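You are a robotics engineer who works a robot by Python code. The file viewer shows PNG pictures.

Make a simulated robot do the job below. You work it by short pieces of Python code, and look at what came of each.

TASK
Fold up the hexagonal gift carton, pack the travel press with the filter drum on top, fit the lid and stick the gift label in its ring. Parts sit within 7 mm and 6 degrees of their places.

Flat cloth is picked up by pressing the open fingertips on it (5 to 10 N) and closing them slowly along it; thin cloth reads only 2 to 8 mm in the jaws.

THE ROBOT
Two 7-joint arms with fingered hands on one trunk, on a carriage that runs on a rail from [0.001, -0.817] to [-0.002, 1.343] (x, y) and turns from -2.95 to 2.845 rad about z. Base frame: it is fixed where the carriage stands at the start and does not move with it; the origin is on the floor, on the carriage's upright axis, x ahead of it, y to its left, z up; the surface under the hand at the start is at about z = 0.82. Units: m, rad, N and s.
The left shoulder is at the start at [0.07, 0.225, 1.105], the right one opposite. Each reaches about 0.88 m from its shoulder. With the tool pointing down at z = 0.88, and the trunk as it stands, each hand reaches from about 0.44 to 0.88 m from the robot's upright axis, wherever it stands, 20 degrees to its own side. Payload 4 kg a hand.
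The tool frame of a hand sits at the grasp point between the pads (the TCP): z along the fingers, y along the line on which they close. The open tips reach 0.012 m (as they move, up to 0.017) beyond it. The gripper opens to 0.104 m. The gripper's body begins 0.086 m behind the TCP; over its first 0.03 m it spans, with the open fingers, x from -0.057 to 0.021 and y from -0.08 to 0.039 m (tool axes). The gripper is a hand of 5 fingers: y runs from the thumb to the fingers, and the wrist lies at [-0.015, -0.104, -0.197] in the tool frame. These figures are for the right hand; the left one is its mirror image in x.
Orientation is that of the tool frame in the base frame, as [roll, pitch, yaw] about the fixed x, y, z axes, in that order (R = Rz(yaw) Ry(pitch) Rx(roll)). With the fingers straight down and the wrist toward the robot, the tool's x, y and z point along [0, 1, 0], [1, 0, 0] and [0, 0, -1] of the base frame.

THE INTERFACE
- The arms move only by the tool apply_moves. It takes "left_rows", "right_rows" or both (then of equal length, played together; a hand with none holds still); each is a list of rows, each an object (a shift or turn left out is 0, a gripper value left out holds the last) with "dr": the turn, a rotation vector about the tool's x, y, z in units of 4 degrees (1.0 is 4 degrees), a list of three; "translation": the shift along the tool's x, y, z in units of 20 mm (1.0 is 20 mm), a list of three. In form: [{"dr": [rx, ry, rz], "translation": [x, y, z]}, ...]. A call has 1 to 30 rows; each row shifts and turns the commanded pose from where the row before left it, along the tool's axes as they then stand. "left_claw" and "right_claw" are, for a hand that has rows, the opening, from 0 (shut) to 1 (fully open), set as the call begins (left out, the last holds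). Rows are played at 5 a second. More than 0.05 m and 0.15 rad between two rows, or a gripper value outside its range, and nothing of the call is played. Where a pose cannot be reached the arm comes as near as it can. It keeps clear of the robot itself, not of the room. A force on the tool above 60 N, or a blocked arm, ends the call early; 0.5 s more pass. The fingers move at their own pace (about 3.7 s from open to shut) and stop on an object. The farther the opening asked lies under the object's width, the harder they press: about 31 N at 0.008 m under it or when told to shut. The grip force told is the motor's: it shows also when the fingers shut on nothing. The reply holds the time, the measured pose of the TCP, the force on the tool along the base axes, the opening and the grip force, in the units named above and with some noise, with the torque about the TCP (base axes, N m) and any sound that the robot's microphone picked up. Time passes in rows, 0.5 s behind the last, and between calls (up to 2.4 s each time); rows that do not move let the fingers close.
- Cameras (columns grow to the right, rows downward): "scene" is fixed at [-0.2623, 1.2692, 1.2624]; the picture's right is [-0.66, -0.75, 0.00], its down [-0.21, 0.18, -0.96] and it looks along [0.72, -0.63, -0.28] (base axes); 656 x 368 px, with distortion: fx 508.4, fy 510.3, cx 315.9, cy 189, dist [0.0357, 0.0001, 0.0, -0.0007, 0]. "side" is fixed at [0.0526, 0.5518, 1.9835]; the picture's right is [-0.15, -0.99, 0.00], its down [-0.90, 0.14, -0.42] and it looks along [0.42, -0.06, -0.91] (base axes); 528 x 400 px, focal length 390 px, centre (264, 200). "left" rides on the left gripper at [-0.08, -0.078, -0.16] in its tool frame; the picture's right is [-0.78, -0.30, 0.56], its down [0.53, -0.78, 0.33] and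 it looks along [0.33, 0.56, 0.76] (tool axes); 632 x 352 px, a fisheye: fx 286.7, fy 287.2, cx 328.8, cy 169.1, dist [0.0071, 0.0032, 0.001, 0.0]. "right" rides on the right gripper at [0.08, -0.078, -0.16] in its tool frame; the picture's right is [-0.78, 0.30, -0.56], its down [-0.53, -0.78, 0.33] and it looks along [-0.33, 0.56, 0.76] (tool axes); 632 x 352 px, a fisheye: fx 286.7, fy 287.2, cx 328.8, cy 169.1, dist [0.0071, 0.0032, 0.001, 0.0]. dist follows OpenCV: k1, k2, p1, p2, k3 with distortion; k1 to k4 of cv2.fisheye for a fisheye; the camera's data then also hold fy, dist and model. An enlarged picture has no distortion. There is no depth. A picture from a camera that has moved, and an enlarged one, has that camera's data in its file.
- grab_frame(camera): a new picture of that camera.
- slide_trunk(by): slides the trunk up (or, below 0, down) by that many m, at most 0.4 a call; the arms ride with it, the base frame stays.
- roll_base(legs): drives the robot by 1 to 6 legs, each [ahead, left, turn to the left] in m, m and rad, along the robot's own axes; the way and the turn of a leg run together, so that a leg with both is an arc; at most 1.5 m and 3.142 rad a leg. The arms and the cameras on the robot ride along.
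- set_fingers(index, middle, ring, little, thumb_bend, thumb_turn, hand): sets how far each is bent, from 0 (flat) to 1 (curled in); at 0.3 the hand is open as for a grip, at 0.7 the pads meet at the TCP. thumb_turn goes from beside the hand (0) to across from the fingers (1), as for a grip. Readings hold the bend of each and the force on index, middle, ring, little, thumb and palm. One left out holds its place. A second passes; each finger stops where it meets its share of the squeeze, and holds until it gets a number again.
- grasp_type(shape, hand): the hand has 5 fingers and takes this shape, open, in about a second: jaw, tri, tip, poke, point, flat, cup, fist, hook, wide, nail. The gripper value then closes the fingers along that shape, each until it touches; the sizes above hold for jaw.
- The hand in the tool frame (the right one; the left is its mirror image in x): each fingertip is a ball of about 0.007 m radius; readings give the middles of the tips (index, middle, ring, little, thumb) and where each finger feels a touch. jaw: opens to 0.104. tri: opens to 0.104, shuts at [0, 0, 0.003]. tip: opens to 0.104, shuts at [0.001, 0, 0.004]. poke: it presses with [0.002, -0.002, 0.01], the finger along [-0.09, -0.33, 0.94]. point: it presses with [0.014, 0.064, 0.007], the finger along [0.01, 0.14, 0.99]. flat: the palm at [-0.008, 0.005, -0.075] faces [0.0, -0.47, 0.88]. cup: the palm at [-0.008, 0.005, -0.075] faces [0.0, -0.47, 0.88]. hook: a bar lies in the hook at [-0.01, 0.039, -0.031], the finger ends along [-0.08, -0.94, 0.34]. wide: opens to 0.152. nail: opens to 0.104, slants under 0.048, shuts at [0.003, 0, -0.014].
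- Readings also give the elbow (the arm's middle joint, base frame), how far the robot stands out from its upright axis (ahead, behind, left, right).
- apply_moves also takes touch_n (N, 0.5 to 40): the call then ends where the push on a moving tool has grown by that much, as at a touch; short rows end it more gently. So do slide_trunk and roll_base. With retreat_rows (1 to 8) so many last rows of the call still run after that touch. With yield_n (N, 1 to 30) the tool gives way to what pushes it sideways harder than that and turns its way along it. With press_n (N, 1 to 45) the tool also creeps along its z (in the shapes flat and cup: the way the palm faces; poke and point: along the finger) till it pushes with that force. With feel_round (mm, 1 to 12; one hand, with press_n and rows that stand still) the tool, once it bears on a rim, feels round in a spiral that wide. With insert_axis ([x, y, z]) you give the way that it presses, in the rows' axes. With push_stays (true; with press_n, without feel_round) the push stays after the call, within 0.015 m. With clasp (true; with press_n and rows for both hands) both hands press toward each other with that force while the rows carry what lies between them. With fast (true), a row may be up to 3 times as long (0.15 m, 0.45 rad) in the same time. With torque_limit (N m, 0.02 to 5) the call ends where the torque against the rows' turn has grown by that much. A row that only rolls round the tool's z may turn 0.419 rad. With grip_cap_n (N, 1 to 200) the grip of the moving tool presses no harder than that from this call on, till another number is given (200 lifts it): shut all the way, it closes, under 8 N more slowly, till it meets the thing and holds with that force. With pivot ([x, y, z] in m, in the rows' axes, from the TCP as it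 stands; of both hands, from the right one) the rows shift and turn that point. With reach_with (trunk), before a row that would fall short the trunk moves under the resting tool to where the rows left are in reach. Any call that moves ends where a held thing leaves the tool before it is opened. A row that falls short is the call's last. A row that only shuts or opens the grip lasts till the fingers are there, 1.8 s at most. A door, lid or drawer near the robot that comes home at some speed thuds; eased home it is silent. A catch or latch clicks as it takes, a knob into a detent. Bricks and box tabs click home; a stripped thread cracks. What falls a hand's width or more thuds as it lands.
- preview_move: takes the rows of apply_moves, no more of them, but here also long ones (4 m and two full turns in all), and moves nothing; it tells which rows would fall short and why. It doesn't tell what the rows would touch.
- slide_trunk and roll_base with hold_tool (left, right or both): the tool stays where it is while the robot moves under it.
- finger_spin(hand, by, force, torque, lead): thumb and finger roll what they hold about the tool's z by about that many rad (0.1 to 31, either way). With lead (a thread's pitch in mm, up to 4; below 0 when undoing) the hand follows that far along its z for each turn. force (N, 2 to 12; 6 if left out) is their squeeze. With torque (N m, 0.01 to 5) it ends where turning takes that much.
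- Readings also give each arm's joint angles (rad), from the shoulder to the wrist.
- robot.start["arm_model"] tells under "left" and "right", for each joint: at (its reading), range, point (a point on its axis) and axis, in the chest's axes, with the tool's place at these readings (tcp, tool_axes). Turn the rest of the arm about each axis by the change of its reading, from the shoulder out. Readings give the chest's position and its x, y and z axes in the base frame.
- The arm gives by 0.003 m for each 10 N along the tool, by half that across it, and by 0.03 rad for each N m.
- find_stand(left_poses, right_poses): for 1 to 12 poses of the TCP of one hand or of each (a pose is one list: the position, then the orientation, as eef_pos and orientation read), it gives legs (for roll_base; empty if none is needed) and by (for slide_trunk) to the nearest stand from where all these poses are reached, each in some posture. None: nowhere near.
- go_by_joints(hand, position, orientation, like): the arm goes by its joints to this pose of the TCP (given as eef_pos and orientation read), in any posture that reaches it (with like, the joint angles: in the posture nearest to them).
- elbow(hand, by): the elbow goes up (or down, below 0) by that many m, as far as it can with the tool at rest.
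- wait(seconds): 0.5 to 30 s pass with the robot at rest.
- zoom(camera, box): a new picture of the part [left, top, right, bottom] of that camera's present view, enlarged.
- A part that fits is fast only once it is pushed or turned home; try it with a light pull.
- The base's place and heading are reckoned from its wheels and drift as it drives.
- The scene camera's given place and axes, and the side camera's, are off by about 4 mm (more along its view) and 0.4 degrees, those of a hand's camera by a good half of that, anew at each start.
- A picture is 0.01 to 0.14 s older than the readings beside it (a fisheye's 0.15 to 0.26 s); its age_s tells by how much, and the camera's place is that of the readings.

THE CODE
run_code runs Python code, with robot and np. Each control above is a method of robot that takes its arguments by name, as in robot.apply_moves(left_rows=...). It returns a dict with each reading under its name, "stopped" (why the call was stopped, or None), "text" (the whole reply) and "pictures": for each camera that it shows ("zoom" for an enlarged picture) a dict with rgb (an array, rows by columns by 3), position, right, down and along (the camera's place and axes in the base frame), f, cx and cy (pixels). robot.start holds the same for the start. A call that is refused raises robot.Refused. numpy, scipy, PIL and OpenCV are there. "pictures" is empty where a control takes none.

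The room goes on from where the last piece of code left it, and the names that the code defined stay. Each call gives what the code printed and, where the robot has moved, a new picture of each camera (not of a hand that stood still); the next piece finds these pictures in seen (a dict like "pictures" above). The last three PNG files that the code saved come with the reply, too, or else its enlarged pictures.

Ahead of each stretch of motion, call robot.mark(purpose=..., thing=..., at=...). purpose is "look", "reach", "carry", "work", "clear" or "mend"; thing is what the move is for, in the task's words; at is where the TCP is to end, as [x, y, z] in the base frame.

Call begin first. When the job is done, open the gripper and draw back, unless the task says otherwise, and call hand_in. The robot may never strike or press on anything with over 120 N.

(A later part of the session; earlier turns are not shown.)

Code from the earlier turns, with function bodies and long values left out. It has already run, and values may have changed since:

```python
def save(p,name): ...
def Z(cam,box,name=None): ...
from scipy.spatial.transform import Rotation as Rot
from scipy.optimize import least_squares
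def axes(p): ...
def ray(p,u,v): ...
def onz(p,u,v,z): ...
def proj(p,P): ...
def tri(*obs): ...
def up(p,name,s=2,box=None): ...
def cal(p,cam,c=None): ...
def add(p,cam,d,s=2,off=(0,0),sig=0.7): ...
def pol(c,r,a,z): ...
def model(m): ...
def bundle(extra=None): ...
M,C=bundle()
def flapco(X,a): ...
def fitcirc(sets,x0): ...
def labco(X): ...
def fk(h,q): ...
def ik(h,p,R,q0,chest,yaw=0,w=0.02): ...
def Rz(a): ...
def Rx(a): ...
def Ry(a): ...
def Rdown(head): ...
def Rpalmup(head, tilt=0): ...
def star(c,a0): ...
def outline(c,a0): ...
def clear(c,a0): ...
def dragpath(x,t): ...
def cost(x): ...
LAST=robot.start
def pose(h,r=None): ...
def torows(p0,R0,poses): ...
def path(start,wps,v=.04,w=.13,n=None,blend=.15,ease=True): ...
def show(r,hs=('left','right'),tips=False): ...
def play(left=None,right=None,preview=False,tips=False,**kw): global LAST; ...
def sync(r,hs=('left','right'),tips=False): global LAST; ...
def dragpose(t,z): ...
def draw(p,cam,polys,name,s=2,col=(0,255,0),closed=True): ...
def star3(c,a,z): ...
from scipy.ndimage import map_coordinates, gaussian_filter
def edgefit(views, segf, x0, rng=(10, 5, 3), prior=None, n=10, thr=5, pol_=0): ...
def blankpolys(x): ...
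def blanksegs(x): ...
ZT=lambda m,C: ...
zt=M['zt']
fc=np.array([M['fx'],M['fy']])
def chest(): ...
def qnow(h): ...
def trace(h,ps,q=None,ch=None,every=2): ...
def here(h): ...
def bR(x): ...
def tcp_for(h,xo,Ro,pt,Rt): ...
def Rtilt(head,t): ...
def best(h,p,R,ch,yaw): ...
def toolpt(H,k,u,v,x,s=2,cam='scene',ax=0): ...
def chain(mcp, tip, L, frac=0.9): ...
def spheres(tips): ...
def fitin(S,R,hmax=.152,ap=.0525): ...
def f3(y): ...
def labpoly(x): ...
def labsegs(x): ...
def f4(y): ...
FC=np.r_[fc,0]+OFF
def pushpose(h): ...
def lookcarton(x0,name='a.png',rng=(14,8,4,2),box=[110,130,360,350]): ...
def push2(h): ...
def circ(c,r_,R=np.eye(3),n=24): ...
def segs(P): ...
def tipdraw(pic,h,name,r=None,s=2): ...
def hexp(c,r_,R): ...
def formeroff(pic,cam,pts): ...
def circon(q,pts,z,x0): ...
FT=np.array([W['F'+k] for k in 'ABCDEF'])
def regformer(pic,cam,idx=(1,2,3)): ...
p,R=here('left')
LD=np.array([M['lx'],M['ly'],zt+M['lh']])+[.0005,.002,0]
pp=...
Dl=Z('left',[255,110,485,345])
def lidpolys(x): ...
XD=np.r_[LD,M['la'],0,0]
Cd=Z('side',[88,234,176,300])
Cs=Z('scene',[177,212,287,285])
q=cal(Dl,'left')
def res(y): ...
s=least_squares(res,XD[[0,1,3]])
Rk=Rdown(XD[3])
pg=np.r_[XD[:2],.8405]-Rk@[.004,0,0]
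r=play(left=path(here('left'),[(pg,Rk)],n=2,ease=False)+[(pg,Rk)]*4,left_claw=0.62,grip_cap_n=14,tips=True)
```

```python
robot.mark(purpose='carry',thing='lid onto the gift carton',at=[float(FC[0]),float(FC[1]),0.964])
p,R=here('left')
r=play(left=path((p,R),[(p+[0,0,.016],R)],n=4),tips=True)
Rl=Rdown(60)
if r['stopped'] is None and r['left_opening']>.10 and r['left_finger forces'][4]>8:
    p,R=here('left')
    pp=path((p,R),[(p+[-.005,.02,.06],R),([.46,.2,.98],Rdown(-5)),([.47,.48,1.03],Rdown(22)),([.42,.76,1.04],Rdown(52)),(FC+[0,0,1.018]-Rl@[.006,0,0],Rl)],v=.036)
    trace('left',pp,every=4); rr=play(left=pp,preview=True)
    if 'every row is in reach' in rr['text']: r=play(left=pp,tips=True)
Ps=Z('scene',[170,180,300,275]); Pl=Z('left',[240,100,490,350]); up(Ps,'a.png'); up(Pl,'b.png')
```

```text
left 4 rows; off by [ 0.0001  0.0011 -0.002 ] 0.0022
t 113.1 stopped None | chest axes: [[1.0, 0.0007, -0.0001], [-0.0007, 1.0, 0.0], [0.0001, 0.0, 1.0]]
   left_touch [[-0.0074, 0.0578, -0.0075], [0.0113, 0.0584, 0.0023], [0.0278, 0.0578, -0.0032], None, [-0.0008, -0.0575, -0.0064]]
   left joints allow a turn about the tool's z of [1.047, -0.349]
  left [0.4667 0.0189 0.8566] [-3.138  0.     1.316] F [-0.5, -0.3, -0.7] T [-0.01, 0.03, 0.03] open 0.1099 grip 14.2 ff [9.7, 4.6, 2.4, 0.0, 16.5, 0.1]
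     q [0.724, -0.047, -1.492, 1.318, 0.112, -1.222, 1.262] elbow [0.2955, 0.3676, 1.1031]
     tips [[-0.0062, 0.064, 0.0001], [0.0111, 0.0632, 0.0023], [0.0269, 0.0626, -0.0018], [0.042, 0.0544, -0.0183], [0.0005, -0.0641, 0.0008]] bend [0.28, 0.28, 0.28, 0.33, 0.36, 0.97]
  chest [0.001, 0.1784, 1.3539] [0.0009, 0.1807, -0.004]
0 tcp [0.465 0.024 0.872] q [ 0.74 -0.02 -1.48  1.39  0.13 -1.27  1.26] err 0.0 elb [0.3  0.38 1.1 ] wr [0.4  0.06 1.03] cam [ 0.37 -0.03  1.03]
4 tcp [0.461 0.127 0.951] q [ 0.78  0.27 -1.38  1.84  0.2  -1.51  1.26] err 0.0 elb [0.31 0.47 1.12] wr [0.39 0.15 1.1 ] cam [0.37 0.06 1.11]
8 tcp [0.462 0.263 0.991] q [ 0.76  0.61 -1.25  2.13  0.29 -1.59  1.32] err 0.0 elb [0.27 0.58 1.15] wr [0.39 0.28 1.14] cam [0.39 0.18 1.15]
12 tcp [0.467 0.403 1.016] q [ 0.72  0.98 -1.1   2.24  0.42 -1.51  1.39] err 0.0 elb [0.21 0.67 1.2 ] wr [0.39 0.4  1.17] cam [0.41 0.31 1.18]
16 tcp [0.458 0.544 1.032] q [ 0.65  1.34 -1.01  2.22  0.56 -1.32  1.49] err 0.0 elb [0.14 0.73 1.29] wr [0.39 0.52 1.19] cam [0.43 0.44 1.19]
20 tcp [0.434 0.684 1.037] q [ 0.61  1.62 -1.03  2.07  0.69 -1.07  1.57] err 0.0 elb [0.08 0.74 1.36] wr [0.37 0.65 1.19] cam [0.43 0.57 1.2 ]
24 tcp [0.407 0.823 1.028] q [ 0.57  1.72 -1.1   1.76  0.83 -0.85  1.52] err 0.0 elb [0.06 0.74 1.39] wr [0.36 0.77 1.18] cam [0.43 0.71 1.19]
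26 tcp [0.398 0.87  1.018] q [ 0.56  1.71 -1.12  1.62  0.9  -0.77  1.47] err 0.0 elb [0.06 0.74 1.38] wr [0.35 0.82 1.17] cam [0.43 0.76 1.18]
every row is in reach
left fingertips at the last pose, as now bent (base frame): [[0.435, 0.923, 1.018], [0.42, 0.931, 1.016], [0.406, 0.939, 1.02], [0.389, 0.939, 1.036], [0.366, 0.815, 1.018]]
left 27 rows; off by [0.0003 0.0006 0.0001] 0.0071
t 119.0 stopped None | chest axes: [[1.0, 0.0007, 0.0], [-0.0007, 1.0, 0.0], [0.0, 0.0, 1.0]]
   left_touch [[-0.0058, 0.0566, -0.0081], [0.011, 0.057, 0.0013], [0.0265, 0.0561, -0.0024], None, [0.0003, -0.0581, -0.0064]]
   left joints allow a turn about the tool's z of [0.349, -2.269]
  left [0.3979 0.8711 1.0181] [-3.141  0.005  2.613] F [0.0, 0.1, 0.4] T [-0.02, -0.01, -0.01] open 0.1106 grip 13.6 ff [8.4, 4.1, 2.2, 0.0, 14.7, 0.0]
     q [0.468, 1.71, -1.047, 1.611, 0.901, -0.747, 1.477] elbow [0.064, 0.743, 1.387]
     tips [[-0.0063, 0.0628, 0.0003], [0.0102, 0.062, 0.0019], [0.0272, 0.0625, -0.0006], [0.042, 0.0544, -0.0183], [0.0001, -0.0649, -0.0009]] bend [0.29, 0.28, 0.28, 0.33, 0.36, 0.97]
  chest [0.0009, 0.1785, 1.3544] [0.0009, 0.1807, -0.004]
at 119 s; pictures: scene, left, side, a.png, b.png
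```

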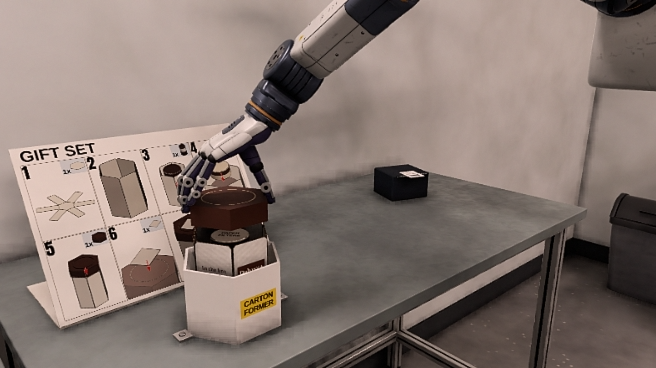

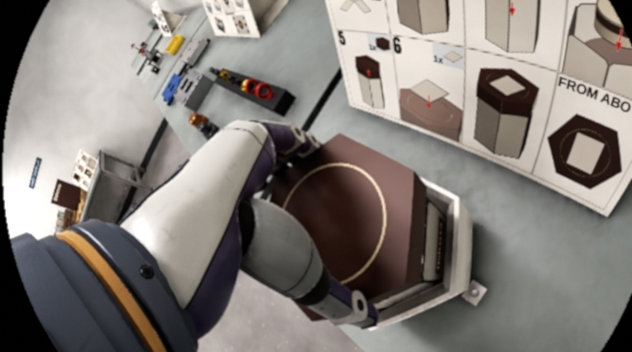

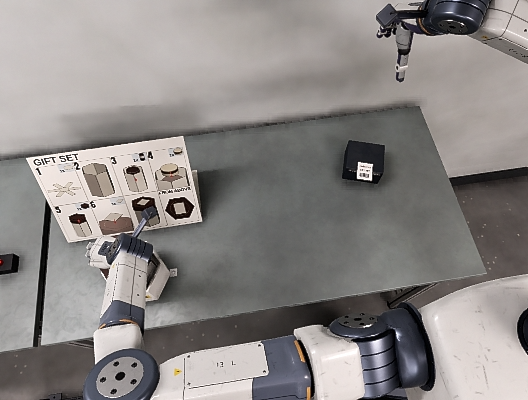

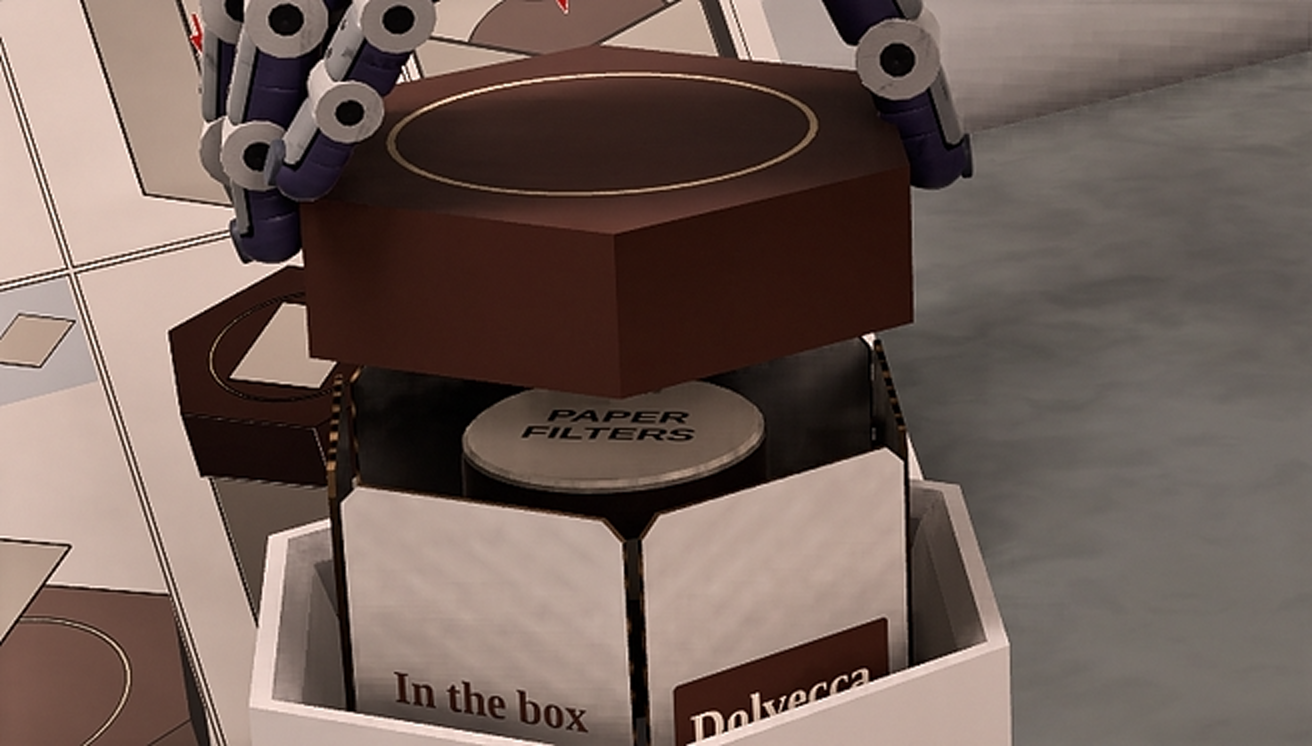

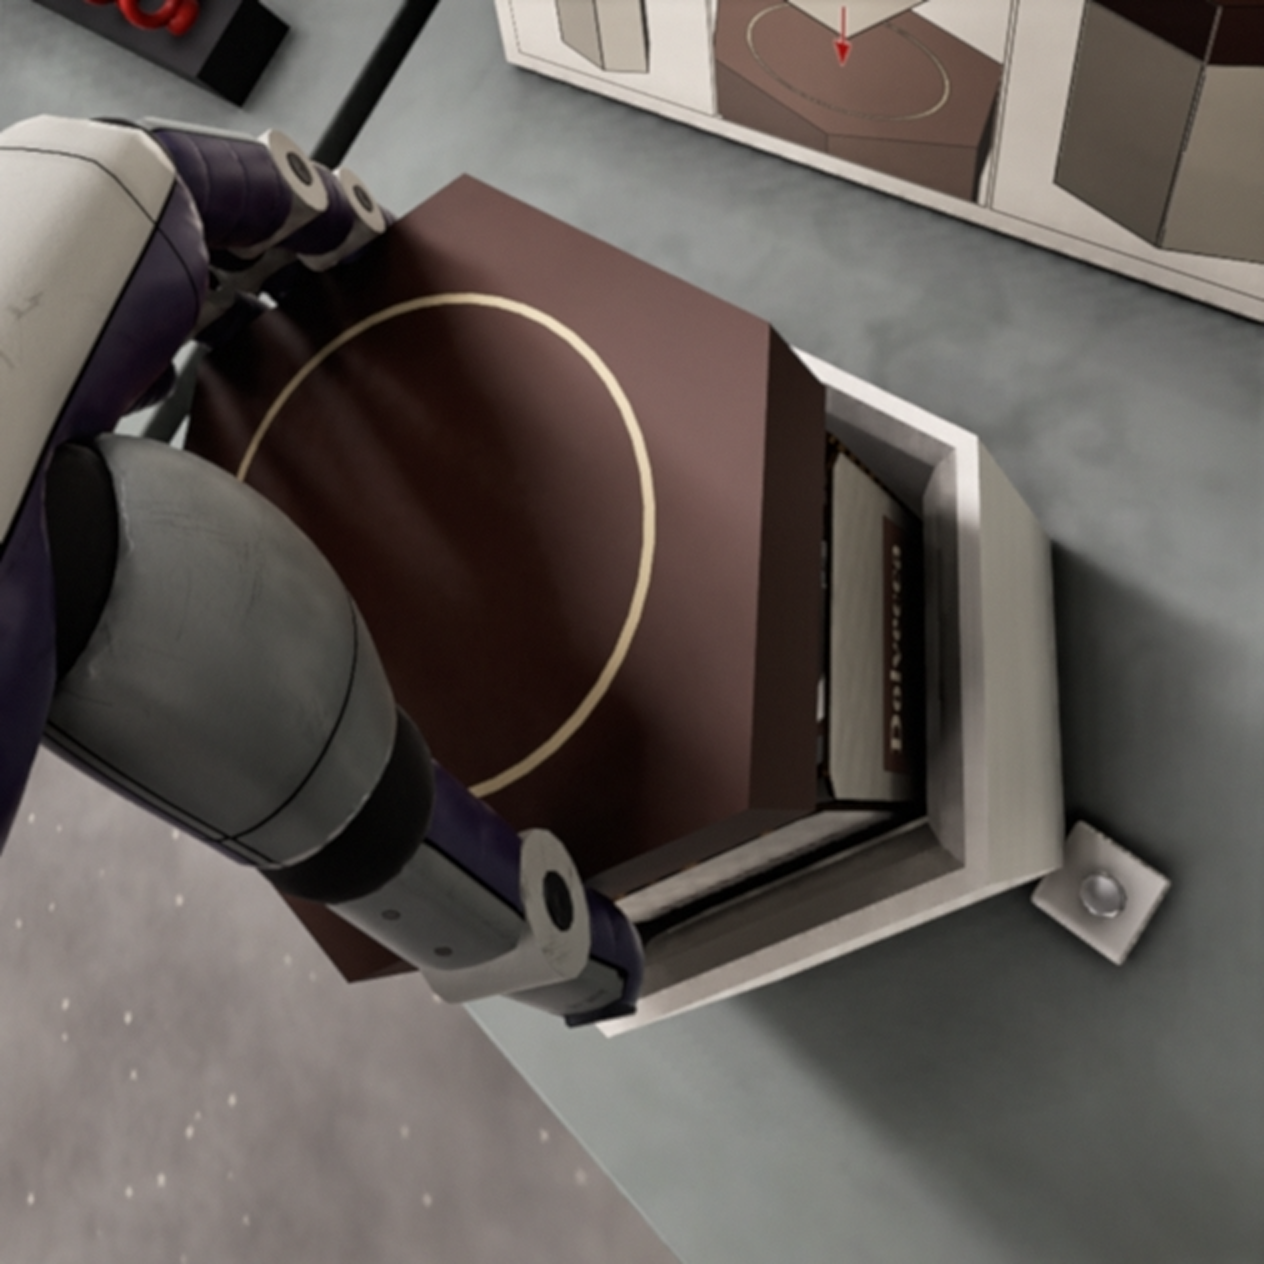

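```python
def edgefit2(items,x0,prior,rng=(12,6,3,2),thr=2.5):
    x=np.array(x0,float); G=[gaussian_filter(v['rgb'].astype(float),(.8,.8,0)) for v,_,_ in items]
    def pts(f,x,n):
        S=np.array(f(x)); tt=np.linspace(.08,.92,n); return (S[:,None,0]+(S[:,None,1]-S[:,None,0])*tt[None,:,None]).reshape(-1,3),np.repeat(S[:,1]-S[:,0],n,0)
    for R_ in rng:
        data=[]
        for (v,f,kind),g in zip(items,G):
            n=2 if kind=='ridge' else 14; P,D=pts(f,x,n)
            uv=proj(v,P); t=proj(v,P+D*.01)-uv; t/=np.linalg.norm(t,axis=1)[:,None]; nn=np.c_[-t[:,1],t[:,0]]
            s=np.arange(-R_-1,R_+1.01,.25); q=uv[:,None]+nn[:,None]*s[None,:,None]
            val=np.stack([map_coordinates(g[...,c],[q[...,1]-.5,q[...,0]-.5],order=1,mode='nearest') for c in range(3)],-1)
            if kind=='ridge':
                gr=gaussian_filter(val[...,1],(0,4)); gr=gr-np.maximum(gr[:,:1],gr[:,-1:]); th=6
            else: gr=np.linalg.norm(gaussian_filter(np.gradient(val,axis=1)*4,(0,2,0)),axis=2)/1.7; th=thr
            k=gr.argmax(1); ok=(gr.max(1)>th)&(k>0)&(k<len(s)-1)&(uv[:,0]>3)&(uv[:,1]>3)&(uv[:,0]<g.shape[1]-3)&(uv[:,1]<g.shape[0]-3)
            data.append((v,f,n,ok,uv+nn*s[k][:,None],nn))
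        def res(y): return np.concatenate([((proj(v,pts(f,y,n)[0])-e)*nn).sum(1)[ok] for v,f,n,ok,e,nn in data]+[(y-np.array(x0))/np.array(prior)])
        so=least_squares(res,x,loss='cauchy',f_scale=max(.5,R_/6),x_scale='jac'); x=so.x
    print('fit pts',[int(d[3].sum()) for d in data],'median res',round(float(np.median(np.abs(so.fun))),2)); return x
FB=FT-[0,0,M['fh']]
def measlid(x0,box=[165,185,305,290],rng=(12,6,3,2)):
    Ps=Z('scene',box); Pl=Z('left',[250,110,510,350]); qs=cal(Ps,'scene'); ql=cal(Pl,'left'); c=ql['position']
    def T(S,x): S=np.array(S); return (S-c)@Rot.from_rotvec(x[9:12]).as_matrix().T+c+x[6:9]
    def sc_e(x): t,b,_=lidpolys(x); return [[b[1],b[2]],[b[2],b[3]],[t[3],b[3]],[t[1],b[1]],[t[4],t[5]],[t[5],t[0]],[t[2],t[3]]]
    def h_e(x): t,b,_=lidpolys(x); return T([[t[0],t[5]],[t[5],t[4]],[t[0],(t[0]+t[1])/2],[t[5],b[5]]],x)
    def h_f(x): return T([[FT[1],FT[2]],[(FT[0]+FT[1])/2,FT[1]],[FB[1],FB[2]],[FT[1],FB[1]],[FB[2],FB[3]]],x)
    x=edgefit2([(qs,sc_e,'e'),(qs,lambda x:segs(lidpolys(x)[2]),'ridge'),(ql,h_e,'e'),(ql,h_f,'e'),(ql,lambda x:T(segs(lidpolys(x)[2]),x),'ridge')],np.r_[x0[:6],np.zeros(6)],[.01]*3+[5]*3+[.0015]*3+[.003]*3,rng=rng)
    draw(Ps,'scene',lidpolys(x)+[FT],'a.png'); draw(Pl,'left',[T(P,x) for P in lidpolys(x)+[FT,FB]],'b.png')
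    R=bR(x); bcn=x[:3]-R[:,2]*M['lh']; print('lid',x[:6],'cam',x[6:]); print('rim centre off (along 60, lateral, z over wall top)',Rz(-60)@(bcn-CT),'tilt (along,lateral)',np.degrees(Rz(-60)@R[:,2])[:2],'yaw',x[3]); return x
# wall tops from the side and scene pictures
cCd=cal(Cd,'side'); cCs=cal(Cs,'scene')
aps=np.array([.0558,.05535,.0546,.0535,.0546,.0554]); an=np.radians([0,-60,-120,180,120,60])
sol=np.linalg.lstsq(np.c_[np.cos(an),np.sin(an),np.ones(6)],aps,rcond=None)[0]; print(sol)
CT=np.r_[fc+sol[:2]*.6,zt+.1507]
p,R=pose('left'); XD1=measlid(np.r_[p+R@[.006,-.001,-.009]-[.001,0,0],0,0,0])
```

```text
[0.001  0.     0.0549]
fit pts [92, 96, 55, 64, 62] median res 0.24
lid [ 0.3942  0.8738  1.0265 -0.5857  0.4004  0.5934] cam [ 0.0015 -0.0014 -0.0007 -0.0013  0.0044  0.0002]
rim centre off (along 60, lateral, z over wall top) [ 0.     -0.0024  0.0242] tilt (along,lateral) [-0.3203 -0.6402] yaw -0.5856636718233419
at 119 s; pictures: a.png, b.png
```

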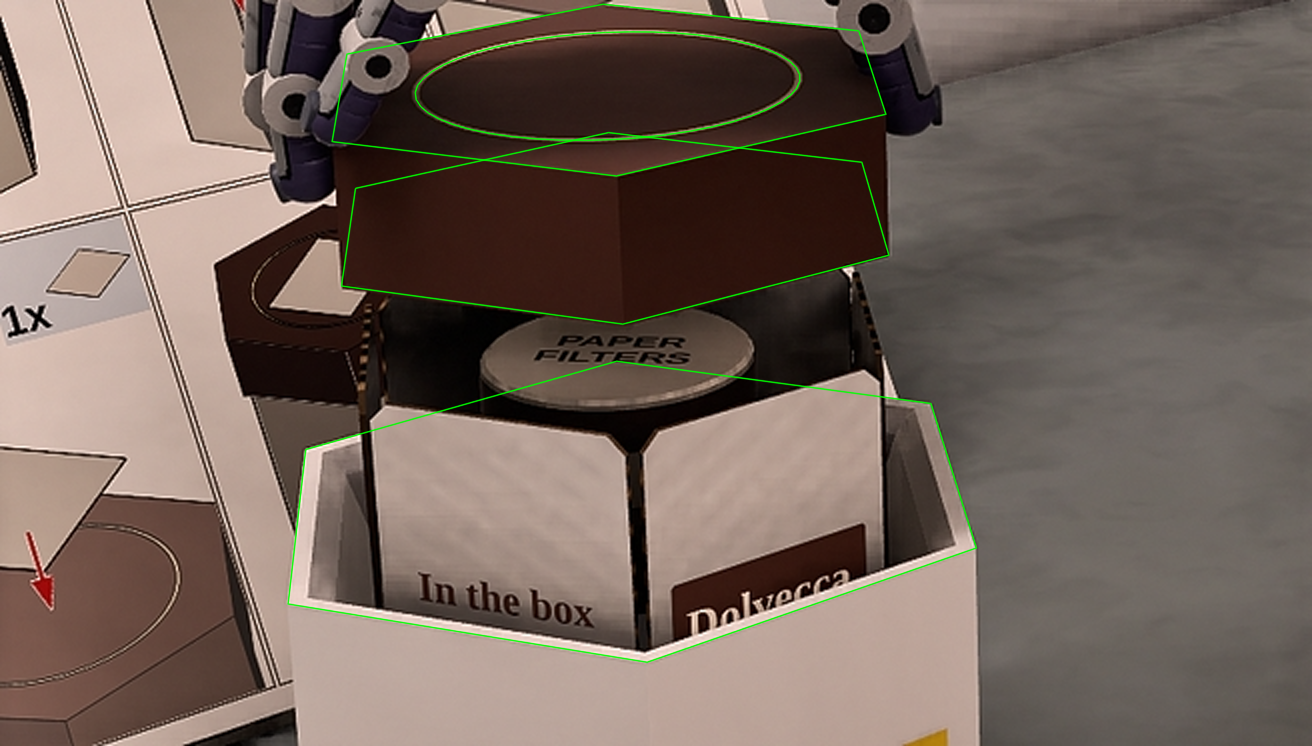

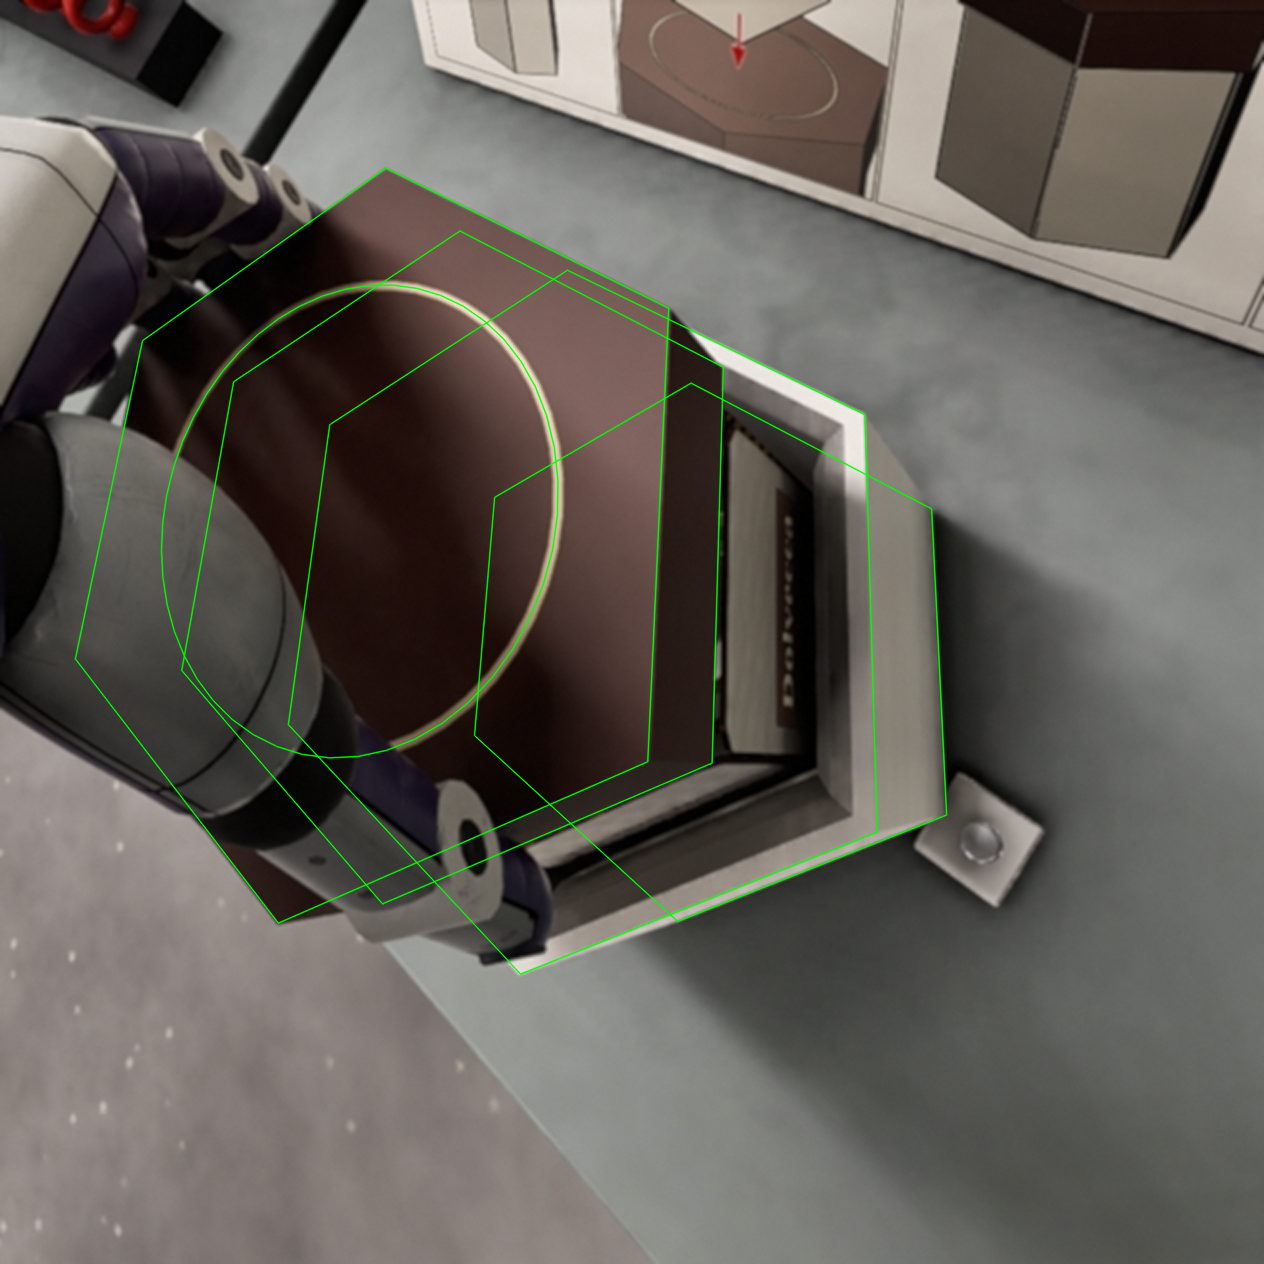

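```python
def lidtarget(x,along,lat,h,tilt):
    R=bR(x); bcn=x[:3]-R[:,2]*M['lh']
    return tcp_for('left',bcn,R,CT+Rz(60)@[along,lat,h],Rz(60)@Ry(tilt)@Rz(-60+M['fa']))
pp=path(here('left'),[lidtarget(XD1,.003,0,.010,4.5),lidtarget(XD1,.003,0,.002,4.5)],n=8,blend=0)
r=play(left=pp,touch_n=3,tips=True)
def predict(x,r0):
    p0,R0=pose('left',r0); p,R=pose('left'); D=R@R0.T
    return np.r_[p+D@(x[:3]-p0),Rot.from_matrix(D@bR(x)).as_euler('ZYX',degrees=True)]
Rt=Rz(60)@Ry(4.5)@Rz(-60)
XD2=measlid(np.r_[CT+Rz(60)@[.003,0,.002]+Rt[:,2]*M['lh'],Rot.from_matrix(Rt).as_euler('ZYX',degrees=True)]); r2=LAST
```

```text
left 8 rows; off by [ 0.0004 -0.0006  0.0015] 0.0086
t 120.9 stopped None | chest axes: [[1.0, 0.0007, -0.0001], [-0.0007, 1.0, -0.0001], [0.0001, 0.0001, 1.0]]
   left_touch [[-0.0062, 0.0562, -0.0083], [0.0105, 0.0561, 0.0037], [0.0279, 0.0563, -0.0022], None, [0.0003, -0.0589, -0.0068]]
   left joints allow a turn about the tool's z of [0.349, -1.92]
  left [0.3985 0.8762 0.9974] [-3.055  0.008  2.63 ] F [0.3, -0.3, -1.5] T [0.0, 0.01, -0.01] open 0.11 grip 14.2 ff [8.1, 4.4, 3.3, 0.0, 15.5, 0.0]
     q [0.463, 1.648, -1.031, 1.497, 1.047, -0.745, 1.326] elbow [0.0739, 0.745, 1.369]
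     tips [[-0.0052, 0.0619, 0.0001], [0.0108, 0.0616, 0.0032], [0.028, 0.0611, -0.0011], [0.042, 0.0544, -0.0183], [-0.0002, -0.0649, -0.0013]] bend [0.29, 0.29, 0.29, 0.33, 0.36, 0.97]
  chest [0.001, 0.1785, 1.3543] [0.0009, 0.1807, -0.004]
fit pts [90, 96, 54, 63, 62] median res 0.23
lid [ 0.395   0.8794  1.0043  1.2173  1.4255 -4.4924] cam [ 0.0027 -0.0003 -0.     -0.0048  0.0042  0.0005]
rim centre off (along 60, lateral, z over wall top) [ 0.0026 -0.0013  0.0022] tilt (along,lateral) [4.5745 1.1108] yaw 1.2172877017838828
at 121 s; pictures: scene, left, side, a.png, b.png
```

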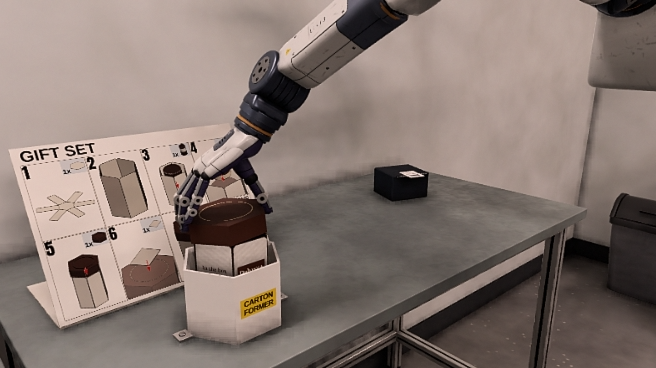

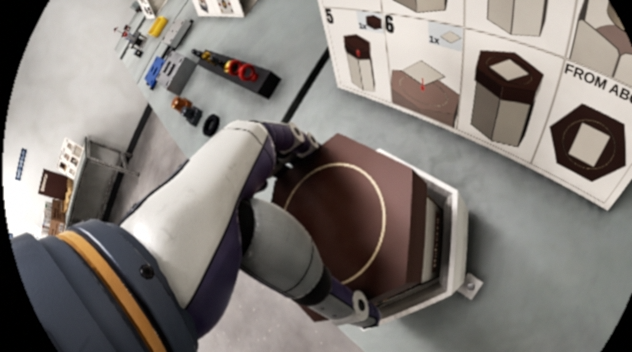

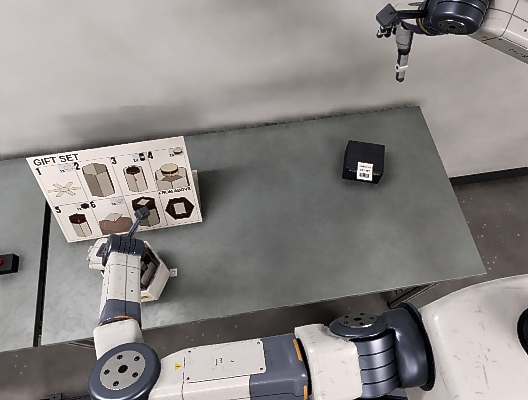

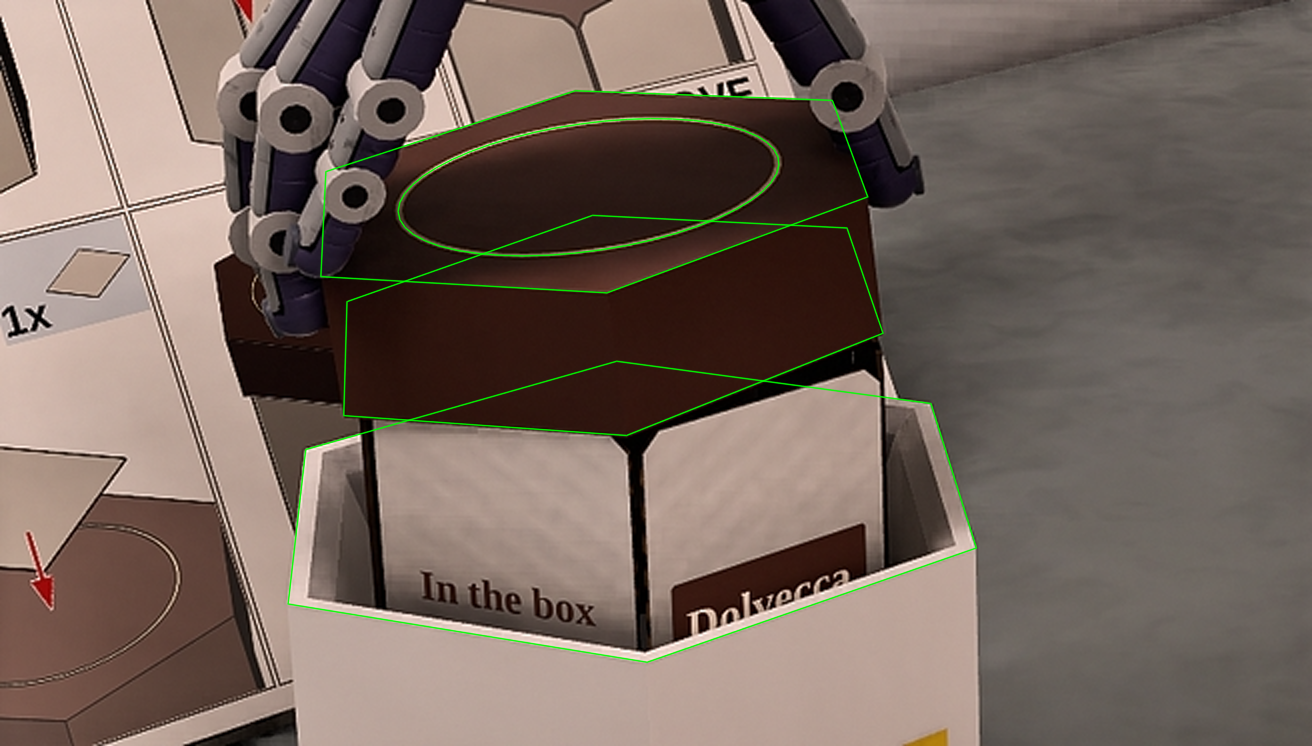

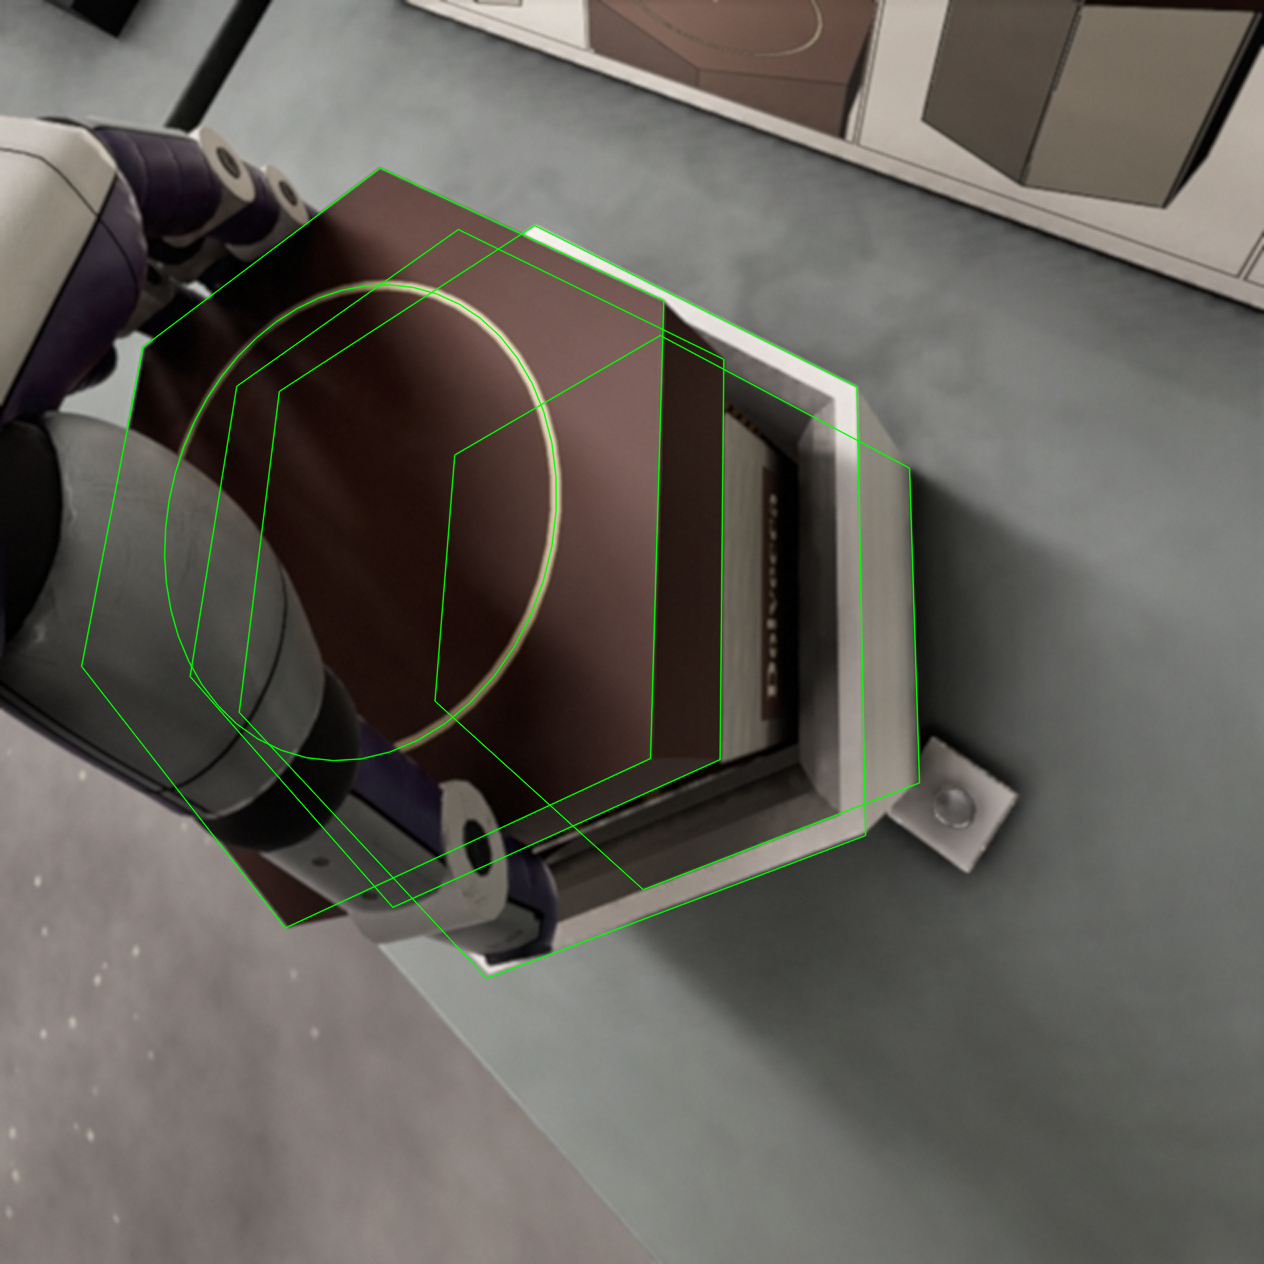

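```python
pp=path(here('left'),[lidtarget(XD2,-.0015,0,.0012,4.0)],n=4)
r=play(left=pp,touch_n=4,tips=True)
XD3=measlid(predict(XD2,r2)); r3=LAST
```

```text
left 4 rows; off by [-0.0002 -0.0001 -0.0018] 0.0096
t 121.9 stopped None | chest axes: [[1.0, 0.0007, 0.0], [-0.0007, 1.0, 0.0], [0.0, 0.0, 1.0]]
   left_touch [[-0.0059, 0.057, -0.0083], [0.0107, 0.0576, 0.0028], [0.0272, 0.0565, -0.0014], None, [0.0001, -0.0583, -0.007]]
   left joints allow a turn about the tool's z of [0.349, -2.094]
  left [0.3954 0.8727 0.9946] [-3.07  -0.003  2.614] F [0.4, 0.4, -0.6] T [0.0, 0.05, 0.01] open 0.1099 grip 14.0 ff [7.6, 4.4, 3.6, 0.1, 15.2, 0.0]
     q [0.456, 1.656, -1.04, 1.525, 1.007, -0.738, 1.356] elbow [0.0715, 0.744, 1.3699]
     tips [[-0.0052, 0.0619, 0.0001], [0.0108, 0.0616, 0.0032], [0.0272, 0.0609, -0.0004], [0.042, 0.0544, -0.0183], [0.0, -0.0649, -0.0008]] bend [0.29, 0.29, 0.29, 0.33, 0.36, 0.97]
  chest [0.0009, 0.1784, 1.3543] [0.0009, 0.1807, -0.004]
fit pts [86, 96, 55, 55, 62] median res 0.24
lid [ 0.392   0.8759  1.0034  0.4682  1.1828 -3.714 ] cam [ 0.0041 -0.0002  0.0015 -0.0119  0.013  -0.0006]
rim centre off (along 60, lateral, z over wall top) [-0.0014 -0.0003  0.0012] tilt (along,lateral) [3.7974 0.8646] yaw 0.46817619023340856
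at 122 s; pictures: scene, left, side, a.png, b.png
```

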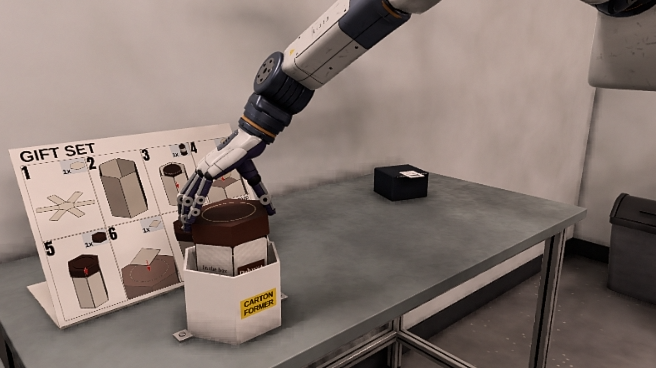

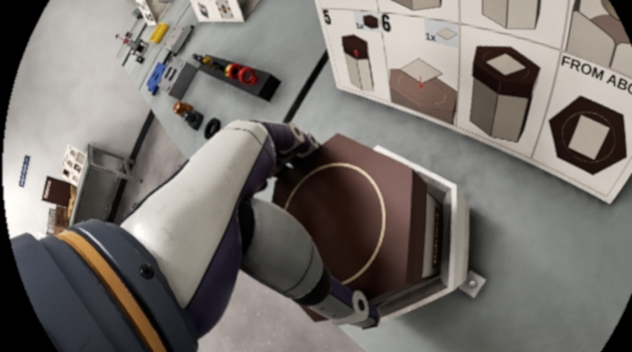

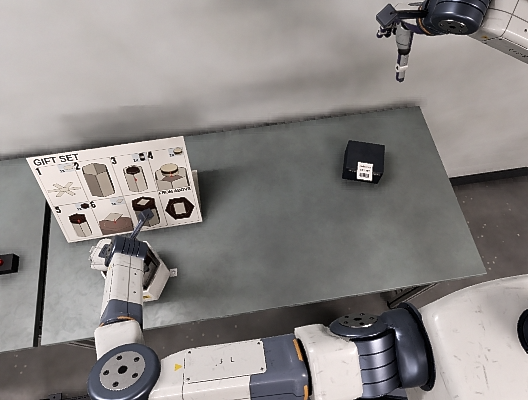

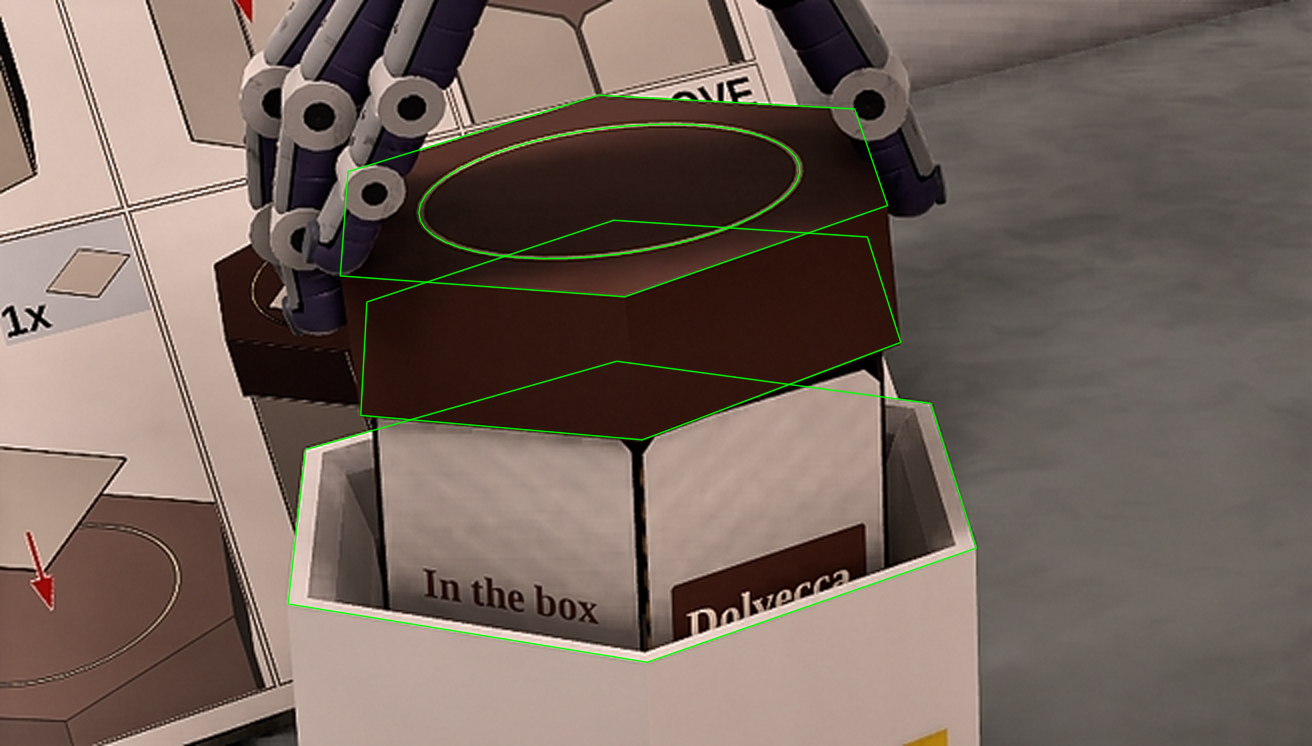

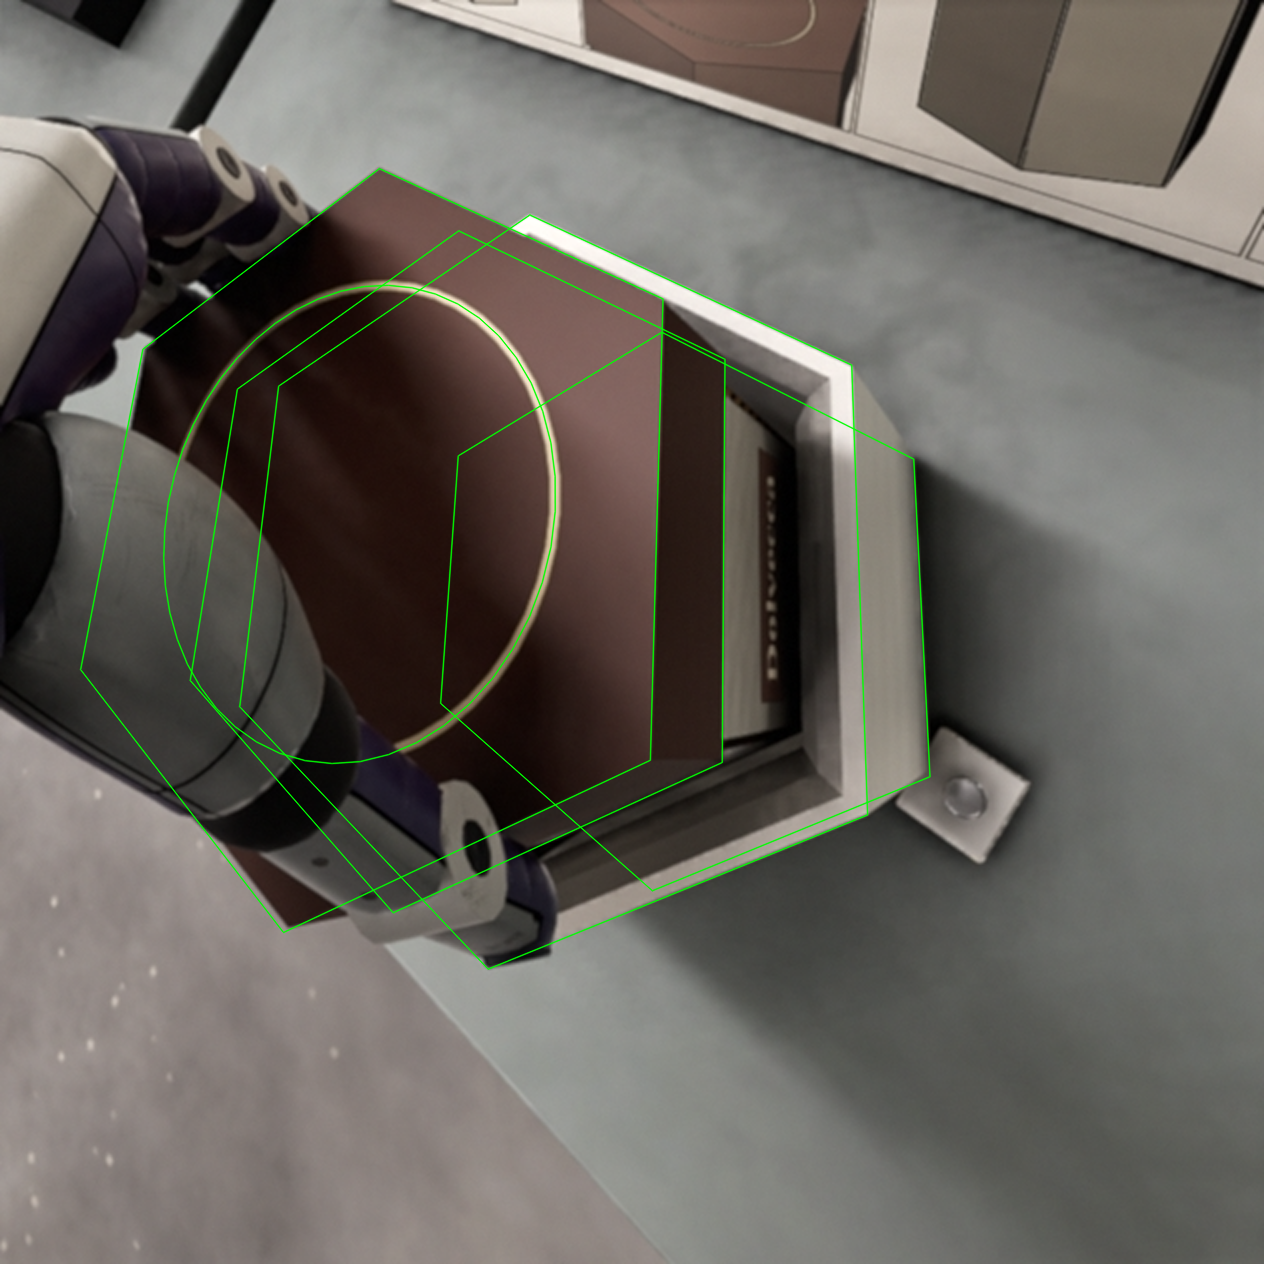

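```python
xp=predict(XD2,r2); print(xp,XD3[:6]); xm=(xp+XD3[:6])/2
pp=path(here('left'),[lidtarget(xm,-.0014,0,-.004,1.0),lidtarget(xm,-.0005,0,-.013,0)],n=9,blend=0,ease=False,v=.01,w=.09)
r=play(left=pp,touch_n=4,tips=True)
XD4=measlid(predict(xm,r3),rng=(7,4,2)); r4=LAST
```

```text
[ 0.3919  0.8758  1.0016  0.3301  1.5315 -3.4316] [ 0.392   0.8759  1.0034  0.4682  1.1828 -3.714 ]
left 9 rows; off by [-0.0004  0.0006 -0.0008] 0.0082
t 124.1 stopped None | chest axes: [[1.0, 0.0007, 0.0], [-0.0007, 1.0, -0.0001], [0.0, 0.0001, 1.0]]
   left_touch [[-0.0073, 0.0562, -0.0076], [0.0112, 0.0563, 0.0028], [0.0276, 0.0567, -0.0029], None, [0.0001, -0.0588, -0.0067]]
   left joints allow a turn about the tool's z of [0.349, -2.094]
  left [0.3948 0.8728 0.9805] [-3.128 -0.015  2.606] F [0.5, -0.4, 0.4] T [-0.02, -0.01, 0.03] open 0.1082 grip 13.5 ff [8.3, 4.6, 3.5, 0.0, 16.1, 0.0]
     q [0.436, 1.642, -1.066, 1.55, 0.85, -0.723, 1.497] elbow [0.0746, 0.743, 1.3685]
     tips [[-0.0053, 0.0633, 0.0017], [0.0108, 0.0616, 0.0032], [0.0272, 0.0609, -0.0004], [0.042, 0.0544, -0.0183], [0.0009, -0.0657, -0.002]] bend [0.28, 0.29, 0.29, 0.33, 0.35, 0.97]
  chest [0.0009, 0.1785, 1.3543] [0.0009, 0.1807, -0.004]
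fit pts [95, 96, 56, 69, 62] median res 0.18
lid [ 0.3914  0.8747  0.989  -0.5888  2.0092  0.0619] cam [ 0.0005 -0.0009  0.0012 -0.0041  0.0013 -0.0002]
rim centre off (along 60, lateral, z over wall top) [-0.0013  0.0011 -0.0132] tilt (along,lateral) [ 0.9325 -1.7803] yaw -0.5887786318150229
at 124 s; pictures: scene, left, side, a.png, b.png
```

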